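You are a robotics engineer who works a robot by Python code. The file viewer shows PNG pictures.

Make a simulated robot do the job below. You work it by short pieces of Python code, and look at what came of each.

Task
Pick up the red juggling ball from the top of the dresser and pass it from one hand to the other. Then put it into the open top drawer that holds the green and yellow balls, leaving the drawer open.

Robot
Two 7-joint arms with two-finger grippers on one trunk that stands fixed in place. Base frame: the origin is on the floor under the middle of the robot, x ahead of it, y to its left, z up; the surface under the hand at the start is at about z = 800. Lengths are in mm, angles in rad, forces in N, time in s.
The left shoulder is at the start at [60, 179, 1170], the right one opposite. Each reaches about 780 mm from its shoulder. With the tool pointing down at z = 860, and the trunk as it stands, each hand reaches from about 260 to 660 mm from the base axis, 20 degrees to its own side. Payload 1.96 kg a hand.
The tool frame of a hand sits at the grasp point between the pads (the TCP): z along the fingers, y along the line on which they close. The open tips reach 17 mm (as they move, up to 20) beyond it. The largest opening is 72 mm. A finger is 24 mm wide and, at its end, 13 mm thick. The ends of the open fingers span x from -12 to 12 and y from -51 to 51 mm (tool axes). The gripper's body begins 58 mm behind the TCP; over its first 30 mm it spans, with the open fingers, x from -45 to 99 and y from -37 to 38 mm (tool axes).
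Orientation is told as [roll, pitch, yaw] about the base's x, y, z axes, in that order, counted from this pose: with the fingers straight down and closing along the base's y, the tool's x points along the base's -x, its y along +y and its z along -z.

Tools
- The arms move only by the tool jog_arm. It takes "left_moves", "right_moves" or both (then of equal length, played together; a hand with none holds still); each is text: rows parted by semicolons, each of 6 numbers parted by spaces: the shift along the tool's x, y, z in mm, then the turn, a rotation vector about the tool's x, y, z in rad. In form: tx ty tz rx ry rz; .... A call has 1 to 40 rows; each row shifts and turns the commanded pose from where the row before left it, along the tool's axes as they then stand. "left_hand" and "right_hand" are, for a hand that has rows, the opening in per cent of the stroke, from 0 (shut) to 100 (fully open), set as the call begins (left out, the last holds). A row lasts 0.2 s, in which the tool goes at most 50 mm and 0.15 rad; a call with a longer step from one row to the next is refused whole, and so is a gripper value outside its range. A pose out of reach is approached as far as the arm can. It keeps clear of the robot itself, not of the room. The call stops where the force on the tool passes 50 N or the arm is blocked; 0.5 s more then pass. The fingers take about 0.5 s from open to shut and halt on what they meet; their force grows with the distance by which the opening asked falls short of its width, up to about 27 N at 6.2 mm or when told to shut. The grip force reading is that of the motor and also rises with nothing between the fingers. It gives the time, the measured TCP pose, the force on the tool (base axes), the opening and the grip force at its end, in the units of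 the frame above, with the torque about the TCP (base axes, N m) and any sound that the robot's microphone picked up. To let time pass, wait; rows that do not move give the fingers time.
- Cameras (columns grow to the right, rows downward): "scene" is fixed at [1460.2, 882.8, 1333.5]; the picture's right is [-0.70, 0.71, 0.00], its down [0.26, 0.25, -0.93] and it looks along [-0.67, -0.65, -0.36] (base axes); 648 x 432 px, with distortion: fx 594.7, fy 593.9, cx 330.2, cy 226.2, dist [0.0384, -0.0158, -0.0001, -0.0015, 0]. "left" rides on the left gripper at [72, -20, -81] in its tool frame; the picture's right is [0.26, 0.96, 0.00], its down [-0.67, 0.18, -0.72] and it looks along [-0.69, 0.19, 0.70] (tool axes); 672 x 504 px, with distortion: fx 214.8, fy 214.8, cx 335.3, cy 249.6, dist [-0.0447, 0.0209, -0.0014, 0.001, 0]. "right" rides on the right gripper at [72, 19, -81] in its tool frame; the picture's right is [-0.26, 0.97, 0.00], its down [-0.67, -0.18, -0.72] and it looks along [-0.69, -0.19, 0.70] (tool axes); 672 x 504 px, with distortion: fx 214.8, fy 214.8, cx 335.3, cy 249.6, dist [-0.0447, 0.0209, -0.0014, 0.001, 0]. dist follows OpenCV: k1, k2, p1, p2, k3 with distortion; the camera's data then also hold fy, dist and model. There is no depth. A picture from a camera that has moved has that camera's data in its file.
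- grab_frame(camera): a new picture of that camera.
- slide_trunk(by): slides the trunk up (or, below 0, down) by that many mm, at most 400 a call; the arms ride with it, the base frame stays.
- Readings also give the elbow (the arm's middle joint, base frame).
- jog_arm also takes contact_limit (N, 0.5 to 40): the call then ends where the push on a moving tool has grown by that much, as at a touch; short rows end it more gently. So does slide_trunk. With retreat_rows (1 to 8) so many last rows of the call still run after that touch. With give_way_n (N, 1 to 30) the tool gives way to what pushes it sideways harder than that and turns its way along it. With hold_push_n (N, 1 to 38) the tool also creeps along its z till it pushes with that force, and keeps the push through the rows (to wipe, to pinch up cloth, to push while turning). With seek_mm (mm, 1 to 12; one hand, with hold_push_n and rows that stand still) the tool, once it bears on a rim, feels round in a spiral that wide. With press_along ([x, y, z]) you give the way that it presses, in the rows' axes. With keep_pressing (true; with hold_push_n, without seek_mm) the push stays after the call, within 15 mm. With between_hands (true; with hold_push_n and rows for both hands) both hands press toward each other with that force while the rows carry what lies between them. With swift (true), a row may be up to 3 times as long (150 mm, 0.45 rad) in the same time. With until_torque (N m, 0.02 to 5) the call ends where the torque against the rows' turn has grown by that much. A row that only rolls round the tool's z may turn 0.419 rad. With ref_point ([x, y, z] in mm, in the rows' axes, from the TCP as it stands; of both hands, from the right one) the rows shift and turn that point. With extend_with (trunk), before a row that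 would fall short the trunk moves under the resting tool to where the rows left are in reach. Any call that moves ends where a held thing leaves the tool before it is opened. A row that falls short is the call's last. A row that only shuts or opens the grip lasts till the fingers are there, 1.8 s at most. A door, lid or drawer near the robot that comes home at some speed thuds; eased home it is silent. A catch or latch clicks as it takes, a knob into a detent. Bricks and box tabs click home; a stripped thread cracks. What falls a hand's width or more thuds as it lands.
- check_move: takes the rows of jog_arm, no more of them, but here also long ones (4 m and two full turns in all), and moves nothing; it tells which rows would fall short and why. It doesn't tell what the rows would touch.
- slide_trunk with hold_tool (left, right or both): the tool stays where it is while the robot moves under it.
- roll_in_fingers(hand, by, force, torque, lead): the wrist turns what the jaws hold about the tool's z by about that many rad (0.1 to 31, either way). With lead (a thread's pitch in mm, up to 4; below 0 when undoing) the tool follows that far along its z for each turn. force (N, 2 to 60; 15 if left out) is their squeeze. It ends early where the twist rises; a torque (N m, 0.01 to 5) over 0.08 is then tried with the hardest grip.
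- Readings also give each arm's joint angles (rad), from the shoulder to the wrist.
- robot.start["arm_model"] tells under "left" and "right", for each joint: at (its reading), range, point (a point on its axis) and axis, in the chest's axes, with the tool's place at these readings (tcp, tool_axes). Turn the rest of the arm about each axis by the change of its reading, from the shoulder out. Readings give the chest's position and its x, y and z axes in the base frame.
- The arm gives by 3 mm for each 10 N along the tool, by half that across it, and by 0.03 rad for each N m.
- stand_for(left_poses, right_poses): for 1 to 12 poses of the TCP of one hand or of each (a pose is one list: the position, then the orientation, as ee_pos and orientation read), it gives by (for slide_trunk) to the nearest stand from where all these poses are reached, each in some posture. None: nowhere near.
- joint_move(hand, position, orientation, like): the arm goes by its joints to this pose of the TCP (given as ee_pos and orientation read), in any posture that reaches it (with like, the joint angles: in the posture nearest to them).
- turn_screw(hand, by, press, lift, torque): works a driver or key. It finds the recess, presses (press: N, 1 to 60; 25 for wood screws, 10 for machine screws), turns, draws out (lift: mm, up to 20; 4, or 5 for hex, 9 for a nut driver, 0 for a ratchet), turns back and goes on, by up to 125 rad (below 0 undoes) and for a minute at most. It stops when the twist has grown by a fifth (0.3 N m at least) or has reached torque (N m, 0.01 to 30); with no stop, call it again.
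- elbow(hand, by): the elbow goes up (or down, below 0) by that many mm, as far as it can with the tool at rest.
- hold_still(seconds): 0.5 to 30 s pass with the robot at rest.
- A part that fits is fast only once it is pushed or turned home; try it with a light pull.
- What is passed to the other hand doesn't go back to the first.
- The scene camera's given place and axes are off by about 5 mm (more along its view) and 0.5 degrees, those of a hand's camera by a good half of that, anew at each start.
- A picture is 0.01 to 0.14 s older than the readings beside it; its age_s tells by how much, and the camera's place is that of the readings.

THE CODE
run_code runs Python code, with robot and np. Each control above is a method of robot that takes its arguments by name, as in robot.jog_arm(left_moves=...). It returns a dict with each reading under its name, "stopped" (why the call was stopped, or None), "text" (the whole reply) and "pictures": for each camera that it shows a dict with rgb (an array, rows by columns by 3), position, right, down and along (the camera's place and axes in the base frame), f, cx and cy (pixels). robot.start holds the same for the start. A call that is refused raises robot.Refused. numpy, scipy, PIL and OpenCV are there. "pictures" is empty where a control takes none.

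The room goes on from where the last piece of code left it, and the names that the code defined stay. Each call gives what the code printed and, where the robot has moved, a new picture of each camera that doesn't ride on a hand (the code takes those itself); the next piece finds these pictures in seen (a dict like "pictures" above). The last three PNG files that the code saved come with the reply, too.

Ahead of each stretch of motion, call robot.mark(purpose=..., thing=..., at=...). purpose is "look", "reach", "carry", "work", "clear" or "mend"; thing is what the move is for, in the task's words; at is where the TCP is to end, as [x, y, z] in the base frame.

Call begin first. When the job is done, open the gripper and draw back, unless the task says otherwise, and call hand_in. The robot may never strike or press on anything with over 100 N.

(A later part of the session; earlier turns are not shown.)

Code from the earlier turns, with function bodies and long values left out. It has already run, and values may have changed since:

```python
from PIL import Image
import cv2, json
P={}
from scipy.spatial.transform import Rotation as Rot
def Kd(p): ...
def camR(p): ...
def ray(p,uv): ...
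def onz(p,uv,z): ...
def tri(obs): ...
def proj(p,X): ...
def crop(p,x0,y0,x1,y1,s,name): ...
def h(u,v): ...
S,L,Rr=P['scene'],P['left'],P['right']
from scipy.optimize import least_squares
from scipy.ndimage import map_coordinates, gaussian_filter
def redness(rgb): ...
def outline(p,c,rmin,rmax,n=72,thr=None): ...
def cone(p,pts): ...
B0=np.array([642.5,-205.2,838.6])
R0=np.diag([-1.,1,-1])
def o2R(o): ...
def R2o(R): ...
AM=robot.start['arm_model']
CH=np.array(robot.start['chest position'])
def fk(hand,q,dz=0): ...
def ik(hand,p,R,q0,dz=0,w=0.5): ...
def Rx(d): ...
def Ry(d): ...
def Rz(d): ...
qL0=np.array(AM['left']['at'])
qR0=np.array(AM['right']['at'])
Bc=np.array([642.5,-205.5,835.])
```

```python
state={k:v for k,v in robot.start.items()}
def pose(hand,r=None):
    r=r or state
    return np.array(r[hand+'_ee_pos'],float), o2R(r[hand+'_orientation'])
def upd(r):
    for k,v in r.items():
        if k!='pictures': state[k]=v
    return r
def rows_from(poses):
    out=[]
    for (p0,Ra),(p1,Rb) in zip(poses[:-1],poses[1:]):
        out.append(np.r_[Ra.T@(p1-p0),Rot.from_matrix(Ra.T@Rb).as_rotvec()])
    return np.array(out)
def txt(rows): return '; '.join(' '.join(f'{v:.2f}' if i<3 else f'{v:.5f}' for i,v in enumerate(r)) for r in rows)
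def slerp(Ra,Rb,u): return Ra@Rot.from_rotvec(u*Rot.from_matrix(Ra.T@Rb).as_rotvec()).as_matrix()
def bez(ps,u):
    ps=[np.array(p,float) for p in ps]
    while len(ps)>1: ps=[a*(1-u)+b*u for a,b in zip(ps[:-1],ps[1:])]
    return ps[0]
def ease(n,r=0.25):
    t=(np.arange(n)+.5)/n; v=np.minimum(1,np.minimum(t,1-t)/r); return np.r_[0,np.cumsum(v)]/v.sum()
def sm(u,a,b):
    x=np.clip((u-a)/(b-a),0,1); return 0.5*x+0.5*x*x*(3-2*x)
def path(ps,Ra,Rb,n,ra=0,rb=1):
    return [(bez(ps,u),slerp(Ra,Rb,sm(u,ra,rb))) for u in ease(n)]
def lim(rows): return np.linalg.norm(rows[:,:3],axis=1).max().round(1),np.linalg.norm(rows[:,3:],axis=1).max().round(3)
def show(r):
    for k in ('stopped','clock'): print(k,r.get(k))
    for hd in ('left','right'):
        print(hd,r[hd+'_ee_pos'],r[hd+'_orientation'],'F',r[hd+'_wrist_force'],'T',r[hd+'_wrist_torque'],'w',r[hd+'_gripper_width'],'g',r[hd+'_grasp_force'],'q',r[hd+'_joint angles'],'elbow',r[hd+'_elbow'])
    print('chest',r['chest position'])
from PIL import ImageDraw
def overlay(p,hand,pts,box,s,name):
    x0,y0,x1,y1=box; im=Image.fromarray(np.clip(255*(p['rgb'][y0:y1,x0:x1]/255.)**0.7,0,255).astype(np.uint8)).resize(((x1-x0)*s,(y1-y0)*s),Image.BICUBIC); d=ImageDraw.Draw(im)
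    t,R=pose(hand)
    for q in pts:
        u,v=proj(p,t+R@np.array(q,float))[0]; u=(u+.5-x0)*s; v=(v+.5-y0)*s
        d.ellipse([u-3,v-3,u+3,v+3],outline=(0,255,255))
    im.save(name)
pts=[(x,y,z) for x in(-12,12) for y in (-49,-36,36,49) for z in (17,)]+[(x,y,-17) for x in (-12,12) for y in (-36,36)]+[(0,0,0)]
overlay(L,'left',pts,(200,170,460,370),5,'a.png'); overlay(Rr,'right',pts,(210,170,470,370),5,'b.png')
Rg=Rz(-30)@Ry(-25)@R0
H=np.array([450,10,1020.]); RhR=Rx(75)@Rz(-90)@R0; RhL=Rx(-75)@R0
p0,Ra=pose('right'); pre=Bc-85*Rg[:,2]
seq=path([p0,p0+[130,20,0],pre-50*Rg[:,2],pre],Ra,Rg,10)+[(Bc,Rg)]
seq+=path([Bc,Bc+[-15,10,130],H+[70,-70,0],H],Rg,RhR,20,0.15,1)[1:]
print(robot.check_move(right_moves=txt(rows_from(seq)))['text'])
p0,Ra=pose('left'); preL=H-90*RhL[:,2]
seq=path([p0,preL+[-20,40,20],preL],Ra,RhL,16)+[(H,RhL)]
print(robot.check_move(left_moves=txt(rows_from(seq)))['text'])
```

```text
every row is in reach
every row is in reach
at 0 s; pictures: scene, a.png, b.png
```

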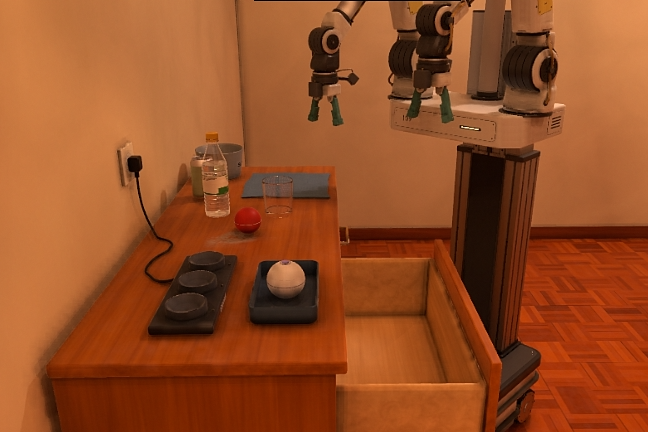

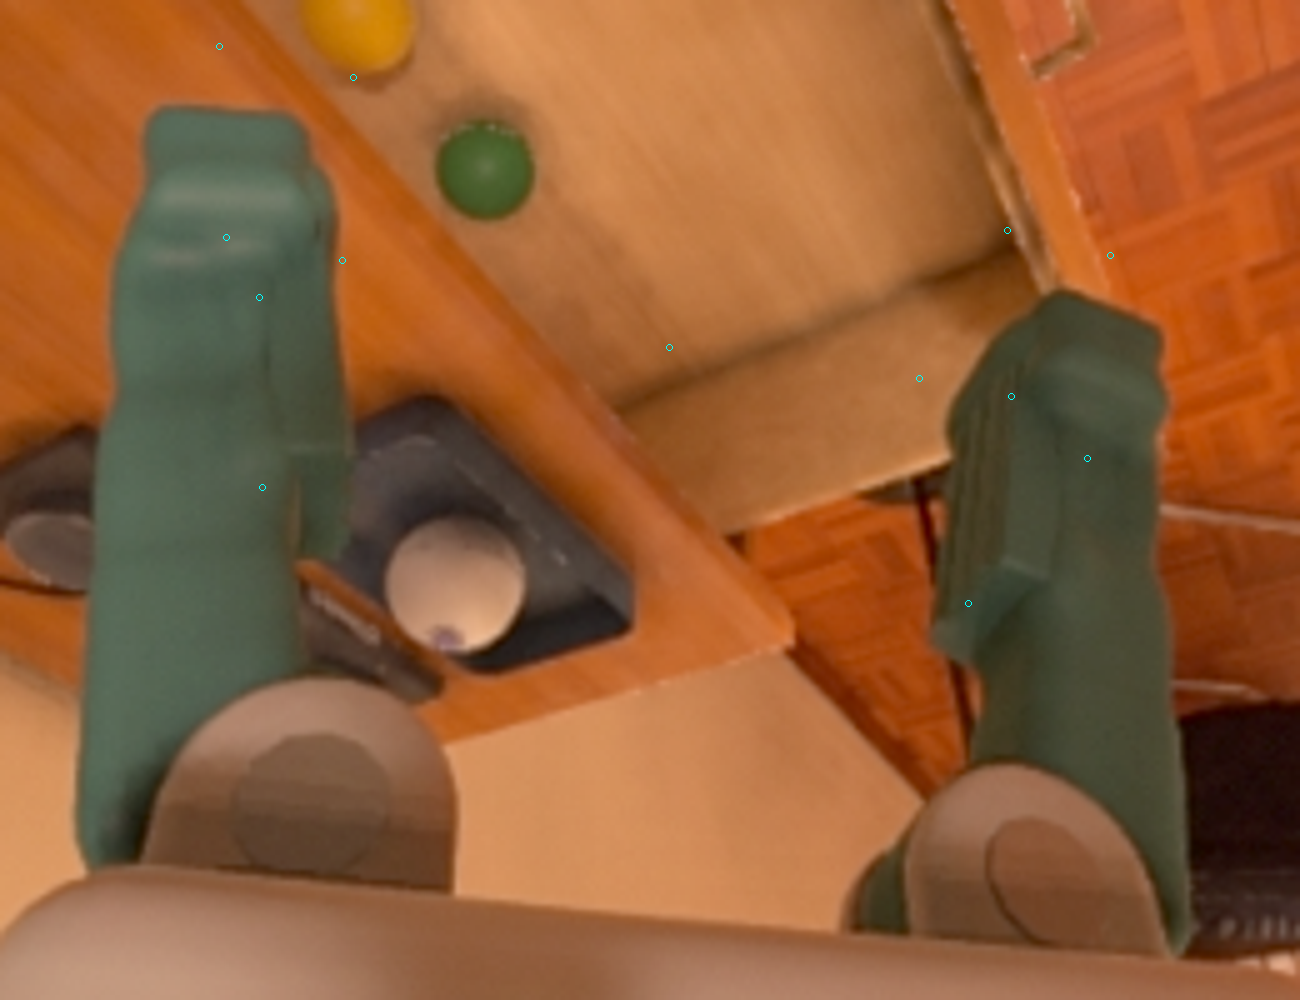

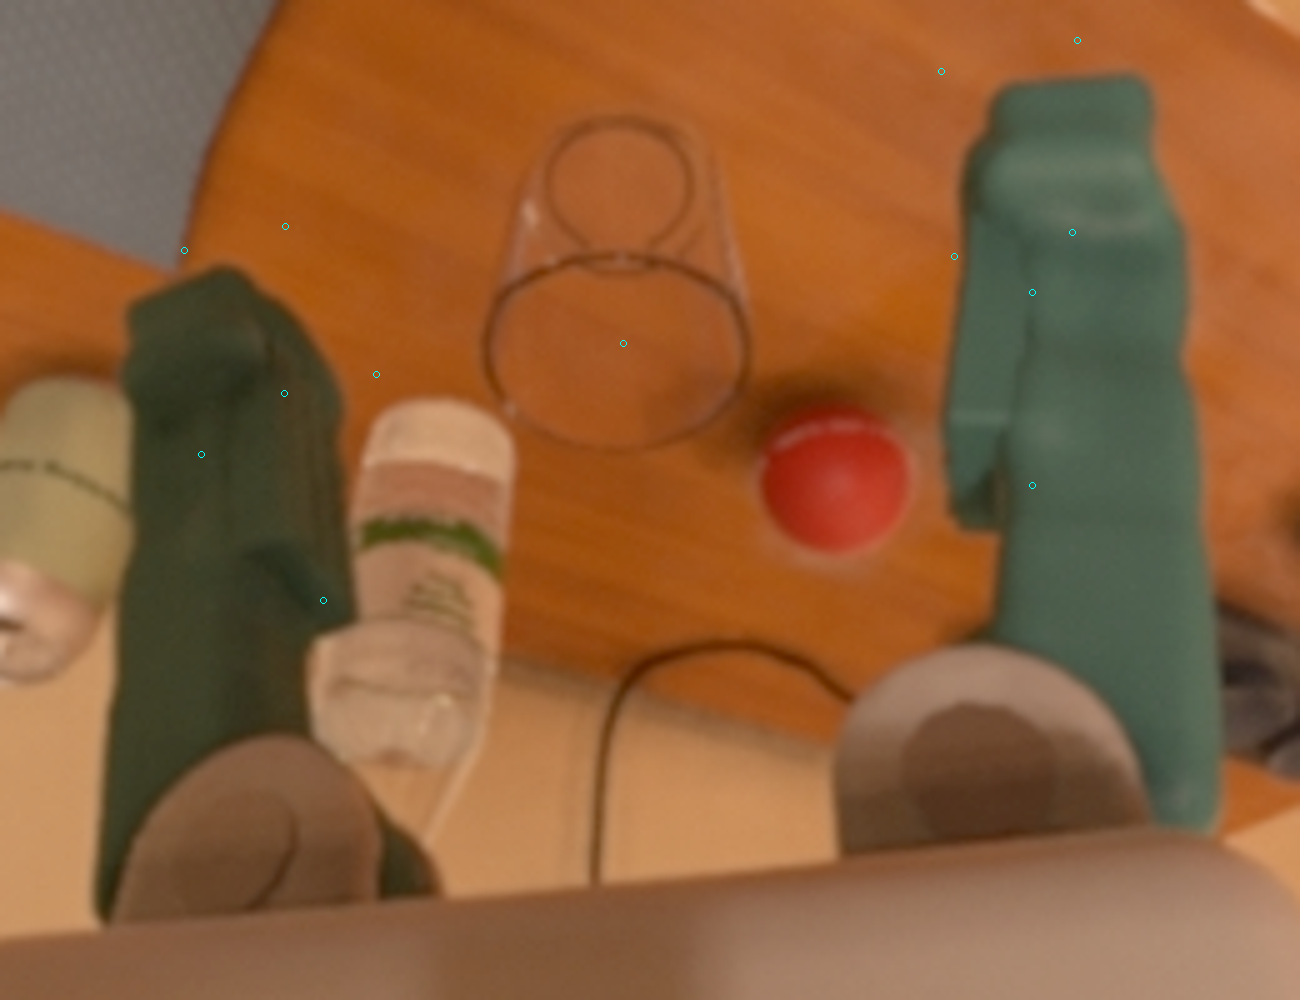

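```python
def camtool(p,hand,r=None):
    t,R=pose(hand,r); q=dict(p); q['position']=R.T@(p['position']-t)
    for k in('right','down','along'): q[k]=R.T@p[k]
    return q
CL=camtool(L,'left'); CR=camtool(Rr,'right'); print(CL['position'],CR['position'])
def c5(x0,y0,u,v): return (x0+u/5-.5,y0+v/5-.5)
FE={'tip_in':{'L':[(298,115),(1057,292)],'R':[(228,268),(1000,85)]},
    'tip_out':{'L':[(152,108),(1160,328)],'R':[(132,305),(1145,77)]},
    'disc':{'L':[(311,802),(1045,880)],'R':[(235,850),(978,775)]},
    'pad':{'L':[(350,450),(1008,567)],'R':[(285,545),(950,415)]}}
for k,v in FE.items():
    for c,C,x0 in (('L',CL,200),('R',CR,210)):
        ob=[c5(x0,170,*q) for q in v[c]]
        s=least_squares(lambda x:(proj(C,[[x[0],-x[1],x[2]],x])-ob).ravel(),[10,36,0]); print(k,c,s.x,s.fun)
crop(Rr,225,210,305,310,11,'a.png'); crop(Rr,385,175,465,295,9,'b.png')
```

```text
[ 72.32 -18.42 -80.69] [ 71.38  19.9  -80.43]
tip_in L [12.84 38.97  6.75] [-0.12  0.52  0.14 -0.59]
tip_in R [14.02 39.78  8.8 ] [-0.11 -0.48  0.1   0.42]
tip_out L [11.81 51.38  5.05] [ 0.07 -0.33 -0.09  0.39]
tip_out R [12.19 52.45  8.18] [ 0.05  0.21 -0.04 -0.18]
disc L [  9.62  23.24 -54.69] [ 0.03 -0.25 -0.03  0.29]
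disc R [  9.54  23.87 -53.  ] [ 0.09  0.84 -0.09 -0.73]
pad L [  9.79  26.43 -28.93] [-0.07  0.39  0.07 -0.44]
pad R [  7.94  27.97 -24.95] [-0.24 -1.41  0.22  1.24]
at 0 s; pictures: a.png, b.png
```

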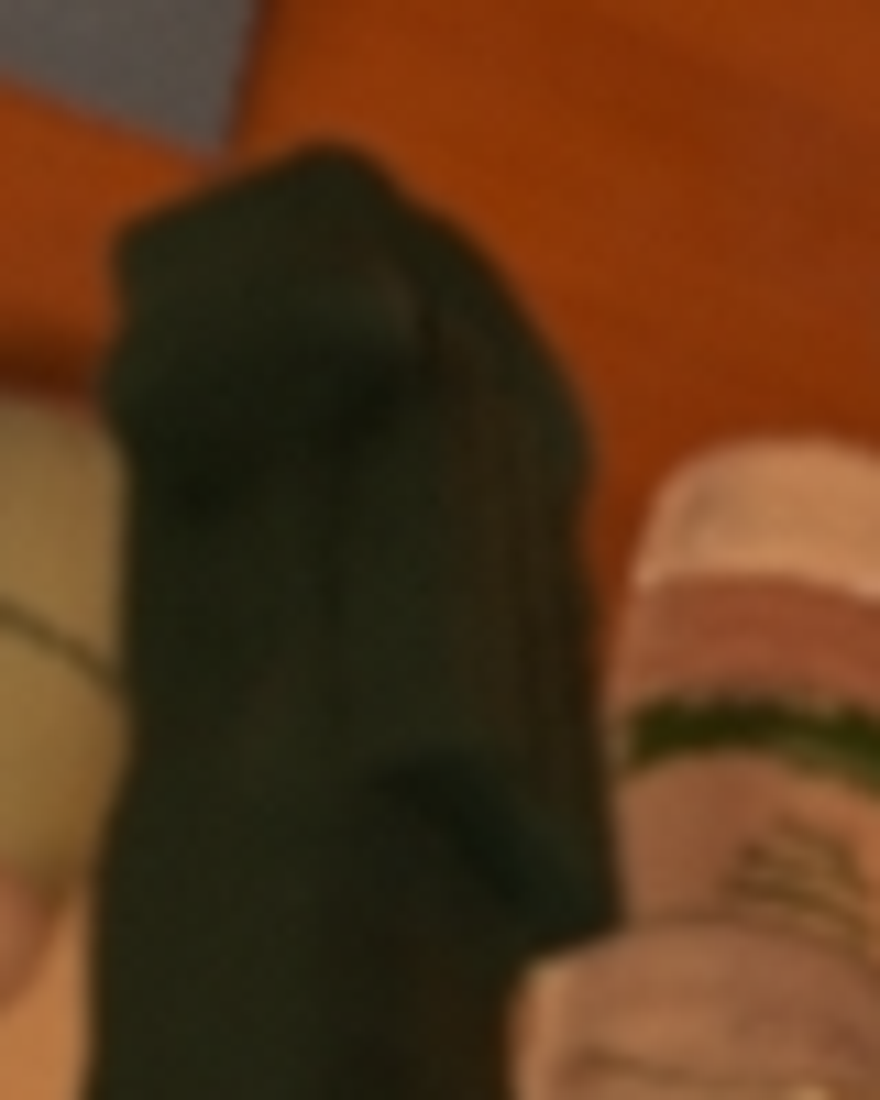

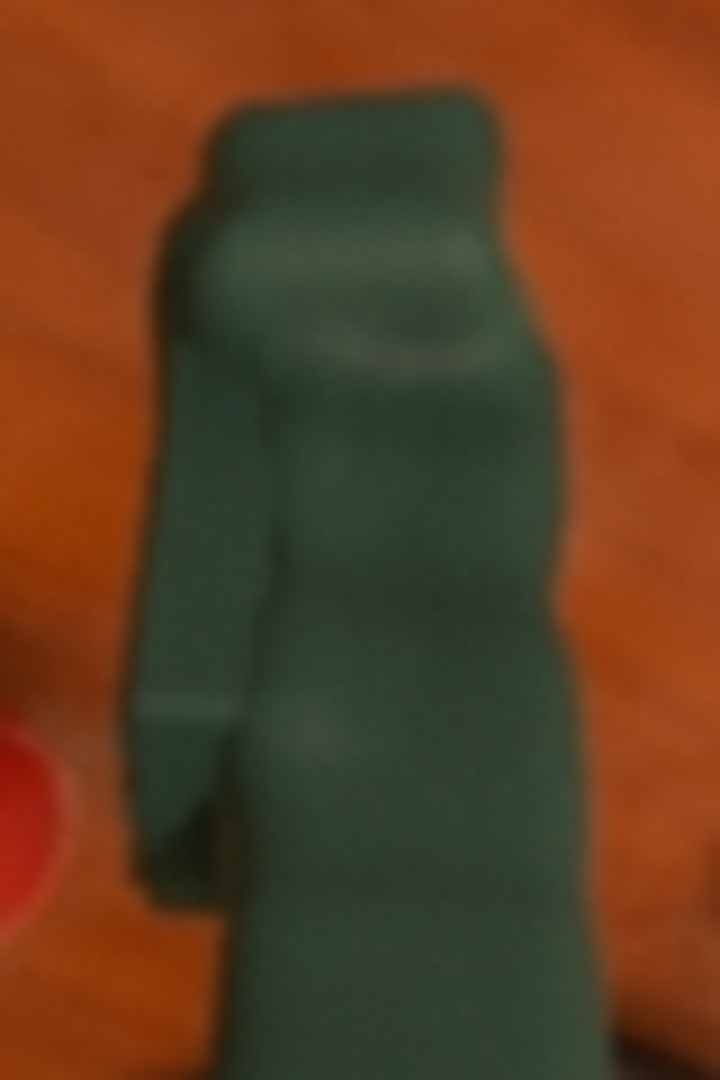

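```python
Bc=np.array([642.5,-206,836.])
G=Bc-6*Rg[:,2]
p0,Ra=pose('right'); pre=G-65*Rg[:,2]
seq=path([p0,p0+[130,25,-5],pre-55*Rg[:,2],pre],Ra,Rg,11,0,0.9)
rows=rows_from(seq); print(lim(rows))
robot.mark(purpose='reach',thing='red juggling ball',at=G.round().tolist())
r=upd(robot.jog_arm(right_moves=txt(rows),right_hand=100)); show(r); print(pre,R2o(Rg))
R1=robot.grab_frame(camera='right'); upd(R1); R1=R1['pictures']['right']
Image.fromarray(R1['rgb']).resize((1344,1008),Image.LANCZOS).save('a.png')
print(proj(R1,Bc))
```

```text
(np.float64(43.4), np.float64(0.113))
stopped None
clock 3.2
left [384.5, 120.8, 1097.7] [0.001, 0.001, 0.0] F [0.7, 0.3, 0.4] T [0.0, 0.04, -0.02] w 72.0 g 0.1 q [-0.218, 0.056, -0.042, 2.122, 0.002, 0.962, 0.176] elbow [110.0, 167.2, 1437.2]
right [615.7, -189.4, 900.3] [-0.002, -0.44, -0.527] F [0.1, -0.3, 0.1] T [-0.01, -0.04, -0.03] w 72.0 g 0.0 q [-0.257, 1.049, -0.286, 1.379, -0.066, 0.382, 0.738] elbow [306.1, -123.3, 1277.1]
chest [2.6, -1.5, 1168.5]
[ 616.51 -191.    900.35] [ 0.   -0.44 -0.52]
[[335.48 173.58]]
at 3 s; pictures: scene, a.png
```

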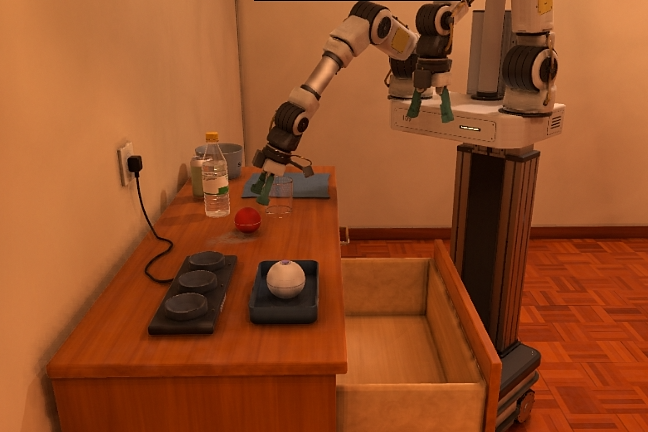

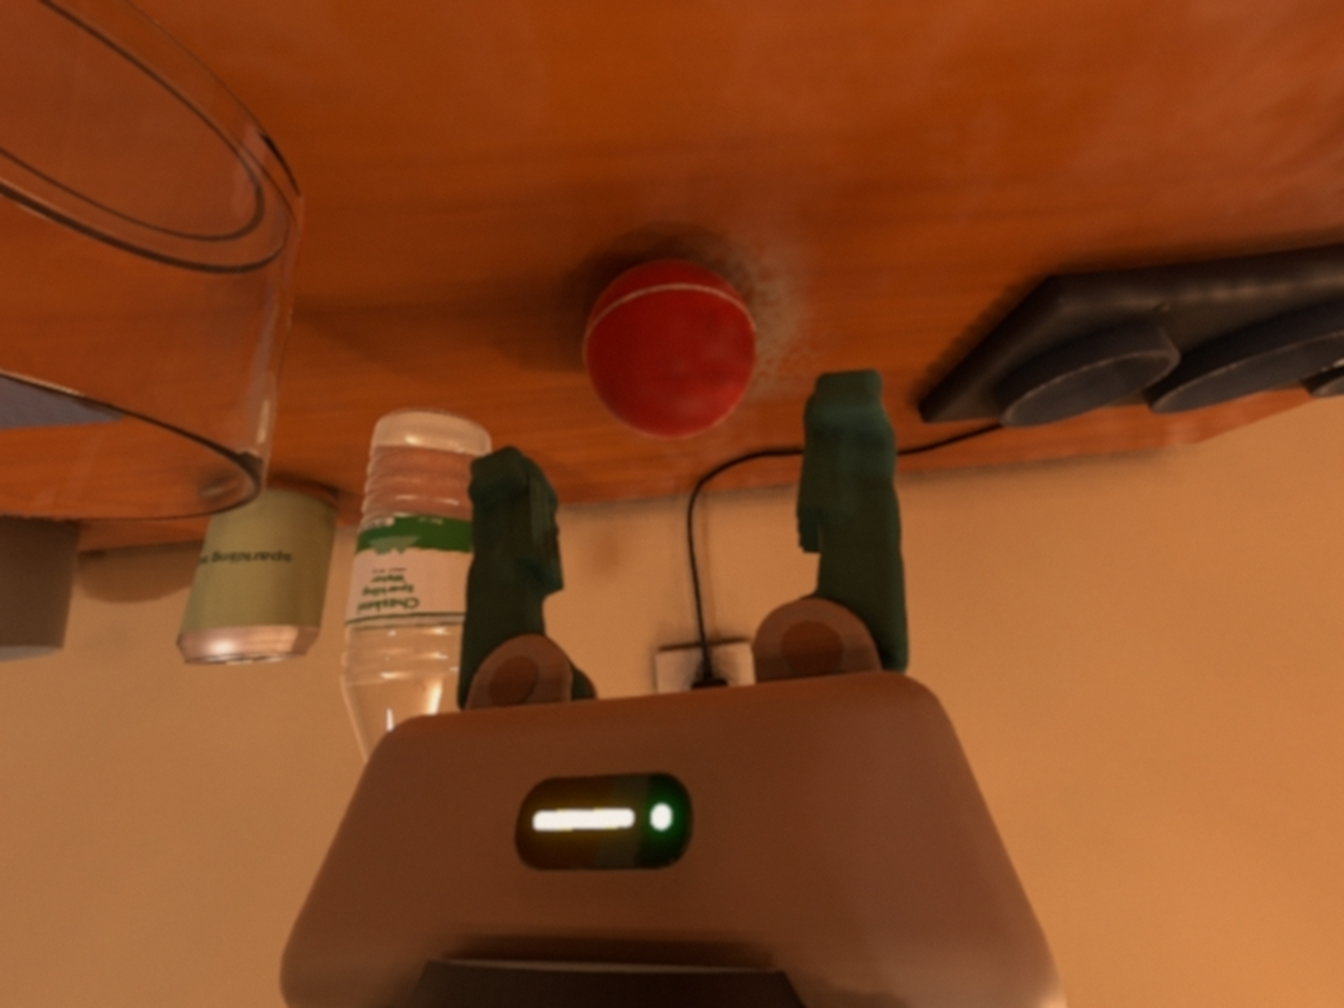

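```python
pts=outline(R1,h(670,348),36,52,n=120); d,a,e=cone(R1,pts); print(len(pts),a,e)
t,Rt=pose('right')
for D in (62,63,64,65,66):
    X=R1['position']+d*D/2/np.sin(a); print(D,X,Rt.T@(X-t))
uv=proj(R1,R1['position']+d*100)[0]
X,res=tri([(R1,uv),(Rr,h(754,533))]); print(X,res,2*np.linalg.norm(X-R1['position'])*np.sin(a),Rt.T@(X-t))
X,res=tri([(R1,uv),(Rr,h(754,533)),(L,h(276,424)),(S,h(496,440))]); print(X,res,2*np.linalg.norm(X-R1['position'])*np.sin(a),Rt.T@(X-t))
im=Image.fromarray(R1['rgb'][115:235,275:395]).resize((960,960),Image.BICUBIC); dr=ImageDraw.Draw(im)
for q in pts:
    u,v=(q[0]+.5-275)*8,(q[1]+.5-115)*8; dr.ellipse([u-2,v-2,u+2,v+2],outline=(0,255,255))
im.save('a.png')
# glass rim from this picture
for q in [(0,375),(130,408),(258,470),(200,512),(60,520)]:
    X=onz(R1,h(*q),893); print(X,np.linalg.norm(X[:2]-[497.5,-258.6]))
```

```text
115 0.1833857345919478 0.9878772747793757
62 [ 642.67 -206.99  838.01] [-2.57 -1.5  70.06]
63 [ 644.34 -208.34  836.31] [-3.76 -1.82 72.51]
64 [ 646.01 -209.69  834.6 ] [-4.95 -2.15 74.95]
65 [ 647.68 -211.05  832.9 ] [-6.15 -2.47 77.4 ]
66 [ 649.35 -212.4   831.19] [-7.34 -2.79 79.85]
[ 644.58 -208.17  837.77] [1.2, 1.2] 62.69284974667403 [-4.5  -1.56 71.23]
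[ 642.31 -205.36  838.57] [1.1, 3.6, 4.0, 7.6] 61.49792540869339 [-1.77 -0.27 69.06]
[ 512.31 -231.29  893.  ] 31.06977376953324
[ 522.87 -233.63  893.  ] 35.59686717949641
[ 540.26 -253.42  893.  ] 43.07140013928427
[ 531.27 -292.61  893.  ] 47.92770699681932
[ 507.91 -312.34  893.  ] 54.73754899067721
at 3 s; pictures: a.png
```

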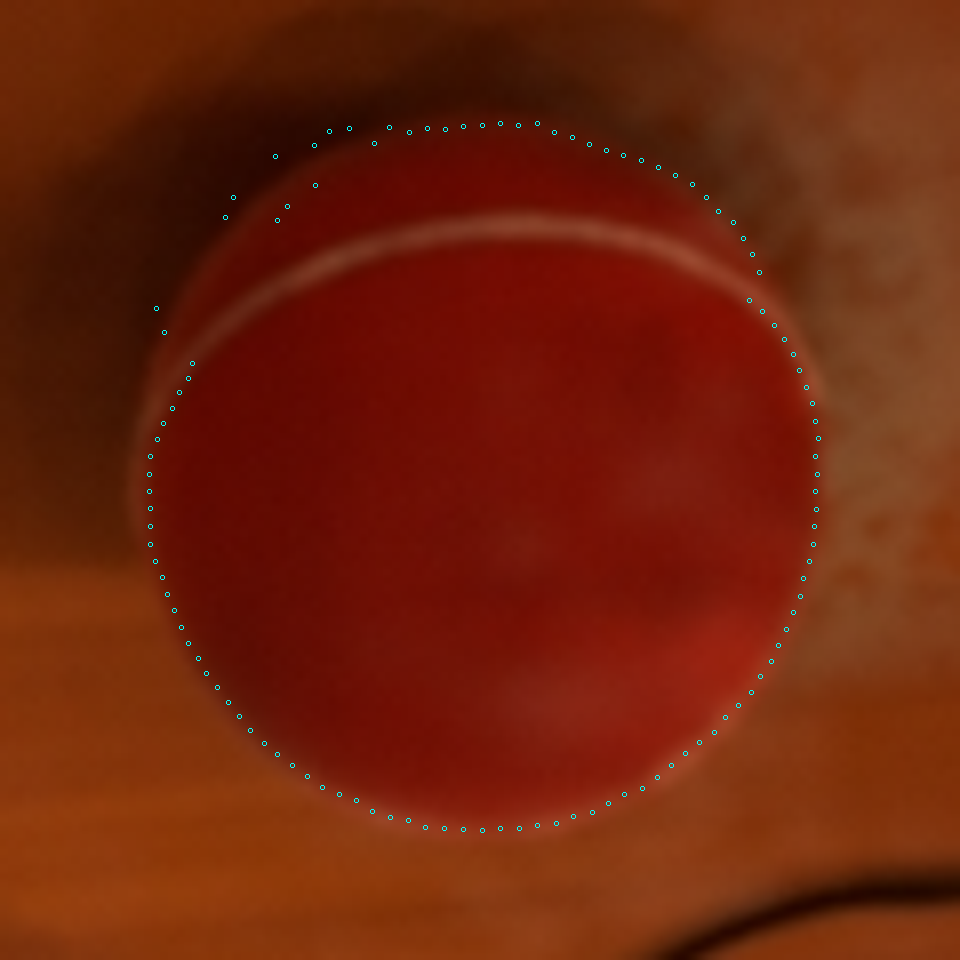

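```python
r=upd(robot.jog_arm(right_moves='-1.8 -1.0 15 0 0 0; -1.5 -0.8 23 0 0 0; -0.2 0 18 0 0 0; 0 0 9.5 0 0 0')); show(r)
R2=robot.grab_frame(camera='right'); upd(R2); R2=R2['pictures']['right']
Image.fromarray(R2['rgb']).resize((1344,1008),Image.LANCZOS).save('a.png')
t,Rt=pose('right'); print(Rt.T@(np.array([644,-208,837.5])-t))
```

```text
stopped None
clock 4.5
left [384.5, 120.7, 1097.7] [0.001, -0.001, 0.0] F [0.7, -0.2, 0.6] T [-0.01, 0.02, -0.02] w 72.0 g 0.1 q [-0.218, 0.056, -0.042, 2.124, 0.002, 0.962, 0.176] elbow [110.0, 167.2, 1437.2]
right [641.2, -206.2, 842.7] [-0.002, -0.438, -0.527] F [0.2, -0.1, -0.6] T [0.02, 0.01, 0.0] w 72.0 g 0.1 q [-0.175, 1.29, -0.258, 1.107, -0.054, 0.403, 0.717] elbow [328.0, -143.3, 1213.8]
chest [2.8, -1.6, 1168.5]
[-0.81 -0.14  6.12]
at 5 s; pictures: scene, a.png
```

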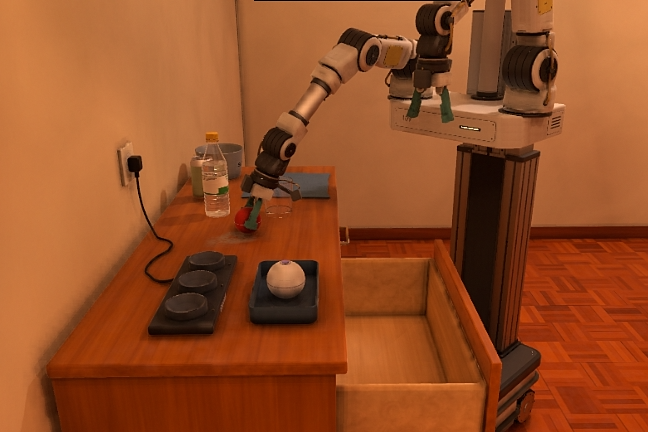

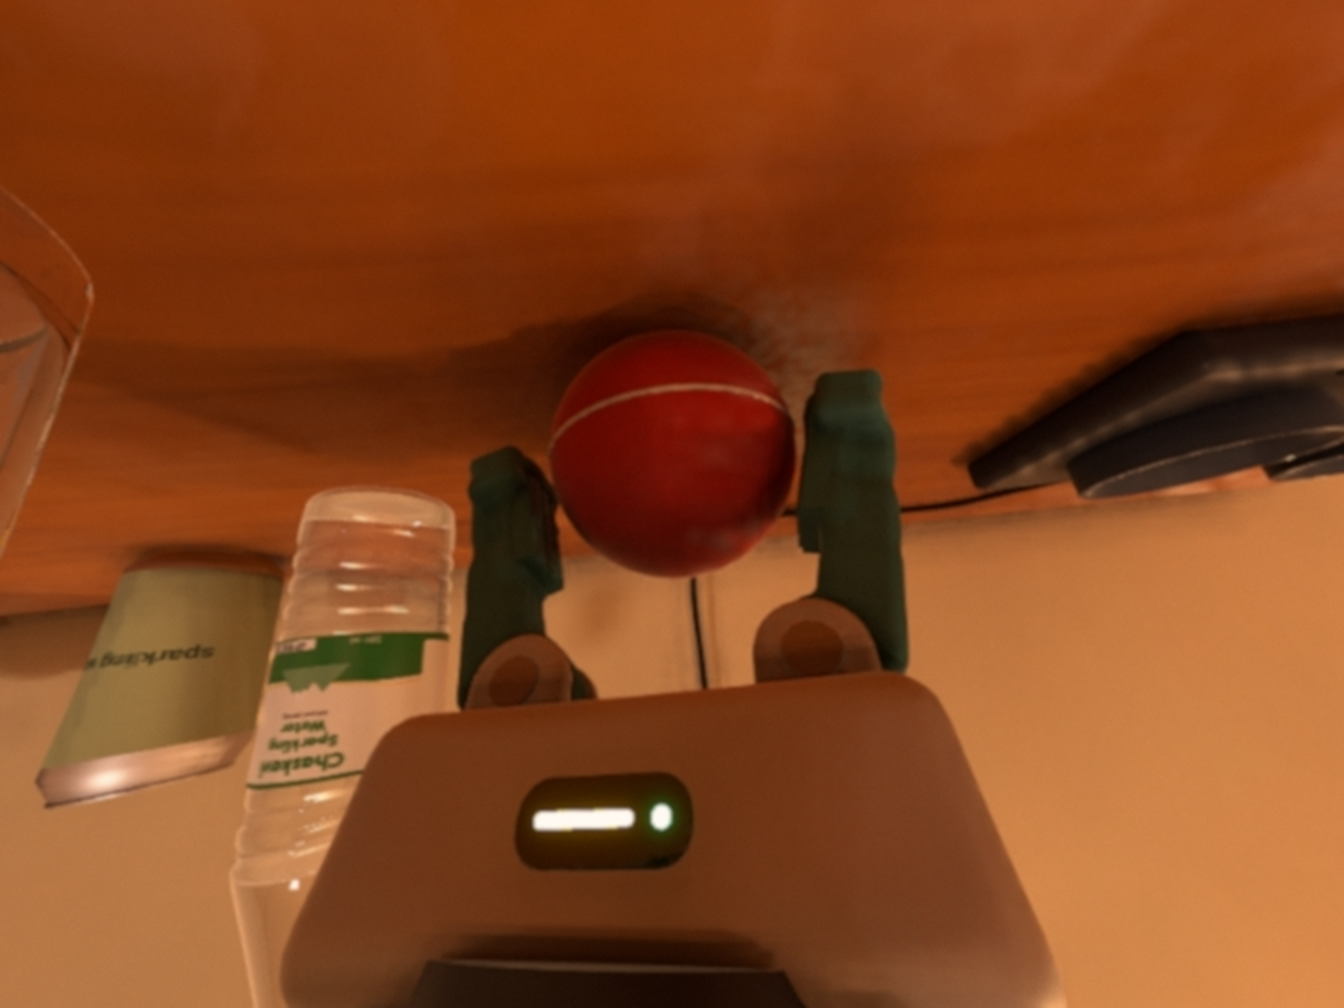

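```python
def circ_fit(p,c,r0,r1,skip=()):
    g=gaussian_filter(p['rgb'].astype(float),(0.7,0.7,0)); pts=[]
    rs=np.arange(r0,r1,0.1)
    for ad in range(0,360,4):
        if any(a<=ad<=b for a,b in skip): continue
        a=np.radians(ad); xs=c[0]+rs*np.cos(a); ys=c[1]+rs*np.sin(a)
        v=np.stack([map_coordinates(g[...,k],[ys,xs],order=1) for k in range(3)],1)
        gr=np.linalg.norm(np.gradient(gaussian_filter(np.log(v+10),(5,0)),axis=0),axis=1)
        i=gr.argmax(); pts.append((xs[i],ys[i]))
    return np.array(pts)
pts=circ_fit(R2,h(673,453),57,66); d2,a2,e=cone(R2,pts); print(a2,e)
X,res=tri([(R2,proj(R2,R2['position']+d2*100)[0]),(R1,uv),(Rr,h(754,533))]); print(X,res,'D',2*np.linalg.norm(X-R2['position'])*np.sin(a2),Rt.T@(X-t))
for D in (63,64,65): print(D,Rt.T@(R2['position']+d2*D/2/np.sin(a2)-t))
r=upd(robot.jog_arm(right_moves='0 0 0 0 0 0',right_hand=60)); show(r); print(r['text'][-300:])
R3=robot.grab_frame(camera='right'); upd(R3); R3=R3['pictures']['right']
Image.fromarray(R3['rgb']).resize((1344,1008),Image.LANCZOS).save('a.png')
```

```text
0.27708752991220553 1.1851199468520612
[ 645.05 -208.63  836.25] [1.6, 0.5, 2.1] D 64.82893011887673 [-1.39 -0.15  7.77]
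63 [ 1.9  -0.25  6.06]
64 [ 0.77 -0.55  7.47]
65 [-0.36 -0.85  8.87]
stopped None
clock 5.3
left [384.5, 120.8, 1097.7] [0.001, 0.001, 0.0] F [0.3, 0.0, 0.0] T [0.01, -0.01, 0.0] w 72.0 g 0.0 q [-0.218, 0.056, -0.042, 2.124, 0.002, 0.962, 0.176] elbow [110.0, 167.2, 1437.2]
right [640.7, -205.9, 842.5] [-0.002, -0.438, -0.527] F [0.3, 0.8, -0.1] T [0.0, 0.0, -0.03] w 64.6 g 27.0 q [-0.176, 1.288, -0.258, 1.11, -0.054, 0.401, 0.719] elbow [328.0, -143.3, 1213.8]
chest [2.7, -1.5, 1168.5]
6, 1.288, -0.258, 1.11, -0.054, 0.401, 0.719]
right_elbow: [328.0, -143.3, 1213.8]
right joints allow a turn about the tool's z of: [2.793, -4.189]
trunk travel left (down, up): [-715.0, 275.0]
chest position: [2.7, -1.5, 1168.5]
chest axes: [[1.0, 0.0, -0.0022], [0.0, 1.0, 0.0], [0.0022, 0.0, 1.0]]
at 5 s; pictures: scene, a.png
```

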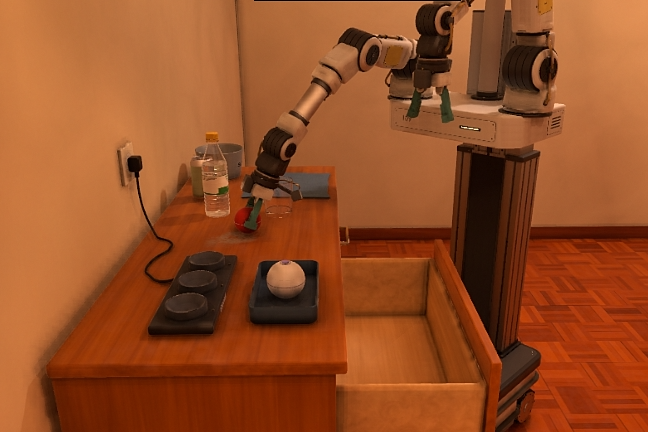

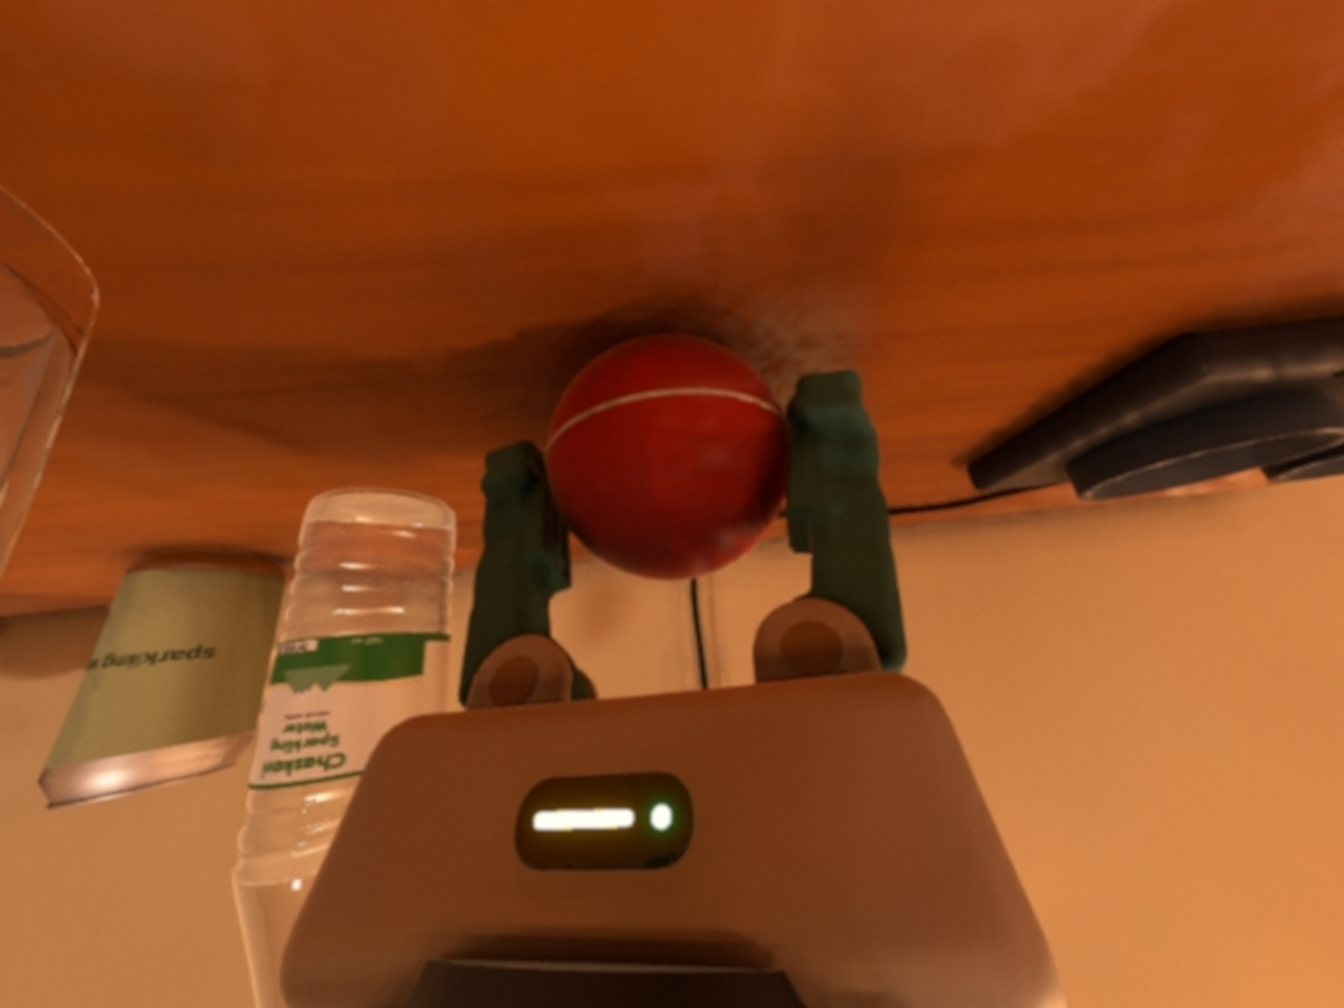

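```python
def handpts():
    P_=[]
    for x in np.linspace(-45,99,7):
        for y in (-38,0,38):
            for z in (-58,-88,-110): P_.append((x,y,z))
    for z in np.linspace(-90,-240,7):
        for a in np.linspace(0,2*np.pi,12,endpoint=False): P_.append((55*np.cos(a),55*np.sin(a),z))
    for x in (-12,12):
        for y in (-51,51):
            for z in (17,-20,-50): P_.append((x,y,z))
    return np.array(P_,float)
HP=handpts()
def cyl(X,c,r,top):
    dr=np.linalg.norm(X[:,:2]-c,axis=1)-r; dz=X[:,2]-top
    return np.where((dr>0)&(dz>0),np.hypot(dr,dz),np.maximum(dr,dz)).min()
def clear(seq):
    o=[]
    for p,R in seq:
        X=p+HP@R.T; o.append((cyl(X,[497.5,-258.6],40,896),cyl(X,[610,-372],34,1015),X[:,2].min()-805))
    return np.array(o)
H=np.array([450,10,1020.])
pR,RaR=pose('right'); pL,RaL=pose('left')
N=17
HR=H-8*RhR[:,2]
seqR=path([pR,pR+[-15,10,125],HR+[70,-55,0],HR],RaR,RhR,N,0.12,1)
preL=H-85*RhL[:,2]
seqL=path([pL,preL+[-20,45,25],preL],RaL,RhL,N,0,1)
rR=rows_from(seqR); rL=rows_from(seqL); print(lim(rR),lim(rL)); print(clear(seqR).T.round())
print(robot.check_move(left_moves=txt(rL),right_moves=txt(rR))['text'])
for hand,seq in (('right',seqR),('left',seqL)):
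    q=np.array(state[hand+'_joint angles'])
    for p,R in seq[1:]:
        q,e=ik(hand,p,R,q,w=2); print(hand,q,round(e,1))
def st(s,t,z): return np.array([(s+t)/2**.5,(t-s)/2**.5,z])
Rd=Rz(45)@Ry(-8)@R0
HL=H-8*RhL[:,2]
seq=seqL+[(HL,RhL)]+path([HL,HL+[20,130,0],st(268,490,940),st(268,490,810)],RhL,Rd,16,0,0.85)[1:]
print(robot.check_move(left_moves=txt(rows_from(seq)))['text'])
```

```text
(np.float64(30.3), np.float64(0.218)) (np.float64(7.9), np.float64(0.128))
[[ 40.  40.  40.  41.  50.  56.  56.  66.  80. 103. 128. 133. 143. 140. 135. 131. 129. 128.]
 [ 81.  81.  82.  85.  92. 106. 115. 124. 135. 146. 148. 140. 129. 126. 133. 142. 146. 148.]
 [ 17.  20.  30.  47.  67.  88. 107. 125. 137. 149. 160. 171. 181. 190. 192. 190. 188. 187.]]
every row is in reach
right [-0.17  1.3  -0.26  1.09 -0.05  0.42  0.72] 0.0
right [-0.18  1.26 -0.26  1.12 -0.05  0.42  0.72] 0.0
right [-0.2   1.2  -0.26  1.18 -0.06  0.42  0.72] 0.0
right [-0.2   1.12 -0.24  1.24 -0.05  0.45  0.71] 0.0
right [-0.15  1.04 -0.17  1.27  0.01  0.55  0.68] 0.0
right [-0.09  0.98 -0.09  1.29  0.09  0.67  0.66] 0.0
right [-0.02  0.93 -0.01  1.3   0.19  0.79  0.66] 0.0
right [0.04 0.9  0.06 1.31 0.3  0.9  0.67] 0.0
right [0.19 0.89 0.25 1.35 0.31 0.96 0.75] 0.1
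right [0.47 0.97 0.65 1.41 0.13 0.96 0.96] 0.3
right [0.55 0.99 0.73 1.5  0.26 0.95 0.97] 0.0
right [0.63 1.02 0.8  1.59 0.38 0.92 0.97] 0.0
right [0.7  1.07 0.87 1.7  0.48 0.87 0.95] 0.0
right [0.76 1.11 0.92 1.78 0.56 0.82 0.92] 0.0
right [0.79 1.15 0.95 1.83 0.6  0.79 0.89] 0.0
right [0.8  1.17 0.96 1.86 0.62 0.77 0.88] 0.0
right [0.81 1.17 0.96 1.87 0.63 0.76 0.87] 0.0
left [-0.21  0.08 -0.04  2.11  0.01  0.96  0.16] 0.0
left [-0.2   0.09 -0.05  2.1   0.04  0.95  0.13] 0.0
left [-0.18  0.1  -0.06  2.09  0.09  0.94  0.07] 0.0
left [-0.15  0.12 -0.06  2.09  0.18  0.93 -0.02] 0.0
left [-0.09  0.16 -0.07  2.07  0.3   0.93 -0.16] 0.0
left [-0.03  0.2  -0.07  2.06  0.44  0.95 -0.3 ] 0.0
left [ 0.22  0.25  0.15  2.04  0.53  0.96 -0.41] 0.1
left [ 0.54  0.34  0.45  2.02  0.55  0.96 -0.46] 0.1
left [ 0.74  0.45  0.64  2.    0.55  0.96 -0.5 ] 0.0
left [ 0.87  0.58  0.77  1.97  0.54  0.96 -0.53] 0.0
left [ 0.96  0.72  0.86  1.95  0.52  0.96 -0.55] 0.0
left [ 1.01  0.86  0.93  1.92  0.48  0.96 -0.55] 0.0
left [ 1.05  0.99  0.98  1.89  0.45  0.96 -0.55] 0.0
left [ 1.06  1.08  1.01  1.86  0.42  0.96 -0.55] 0.0
left [ 1.07  1.14  1.02  1.85  0.4   0.96 -0.55] 0.0
left [ 1.07  1.16  1.02  1.84  0.4   0.96 -0.55] 0.0
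left [ 1.06  1.17  1.02  1.84  0.4   0.96 -0.55] 0.0
every row is in reach
at 5 s; pictures: scene
```

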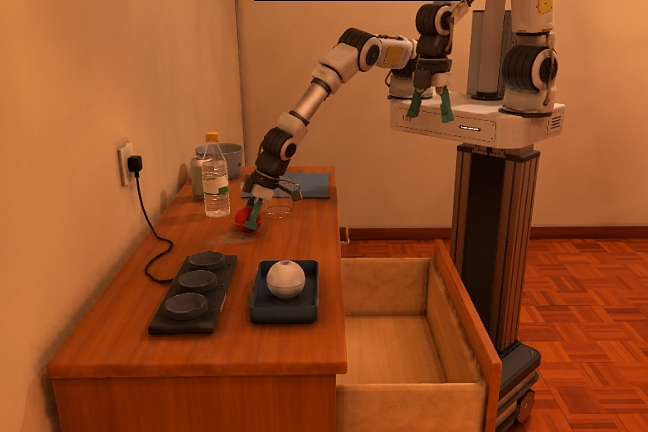

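```python
N=20
def path2(ps,Ra,Rb,n,d0=0,d1=0,r=0.2):
    us=ease(n,0.25); m=n-d0-d1; ws=np.r_[np.zeros(d0),ease(m,r),np.ones(d1)]
    return [(bez(ps,u),slerp(Ra,Rb,w)) for u,w in zip(us,ws)]
seqR=path2([pR,pR+[-15,10,135],HR+[70,-55,0],HR],RaR,RhR,N,2,0,0.17)
seqL=path2([pL,preL+[-20,45,25],preL],RaL,RhL,N)
rR=rows_from(seqR); rL=rows_from(seqL); print(lim(rR),lim(rL)); C=clear(seqR); print(C.T.round())
ck=robot.check_move(left_moves=txt(rL),right_moves=txt(rR))['text']; print(ck)
assert lim(rR)[1]<0.15 and C[:,:2].min()>30 and 'every row is in reach' in ck
robot.mark(purpose='carry',thing='red juggling ball',at=HR.round().tolist())
r=upd(robot.jog_arm(left_moves=txt(rL),right_moves=txt(rR),left_hand=100)); show(r); print(HR,R2o(RhR),preL,R2o(RhL))
L4=robot.grab_frame(camera='left')['pictures']['left']; R4=upd(robot.grab_frame(camera='right'))['pictures']['right']
Image.fromarray(L4['rgb']).resize((1344,1008),Image.LANCZOS).save('a.png'); Image.fromarray(R4['rgb']).resize((1344,1008),Image.LANCZOS).save('b.png')
```

```text
(np.float64(25.6), np.float64(0.131)) (np.float64(6.7), np.float64(0.082))
[[ 40.  40.  40.  41.  46.  55.  55.  57.  66.  77.  93. 114. 135. 141. 149. 157. 155. 147. 137. 131. 128.]
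 [ 81.  81.  82.  84.  88.  97. 101. 106. 115. 126. 139. 151. 159. 160. 159. 154. 150. 145. 147. 148. 148.]
 [ 17.  20.  28.  40.  56.  74.  93. 110. 124. 136. 146. 156. 164. 172. 179. 185. 190. 195. 192. 189. 187.]]
every row is in reach
stopped None
clock 10.6
left [449.0, 92.4, 1043.3] [-1.309, -0.002, 0.001] F [-1.0, -0.6, 0.0] T [-0.01, 0.0, 0.0] w 72.0 g 0.1 q [1.066, 1.147, 1.014, 1.859, 0.431, 0.96, -0.578] elbow [208.5, 385.9, 1264.6]
right [448.9, -0.0, 1023.8] [-0.005, 1.307, -1.568] F [-0.2, -0.3, -0.4] T [0.01, 0.0, 0.0] w 64.6 g 26.7 q [0.792, 1.124, 0.925, 1.885, 0.696, 0.791, 0.822] elbow [256.3, -339.1, 1268.7]
chest [2.2, -0.4, 1171.0]
[ 450.      2.27 1022.07] [ 0.    1.31 -1.57] [ 450.    92.1 1042. ] [-1.31  0.    0.  ]
at 11 s; pictures: scene, a.png, b.png
```

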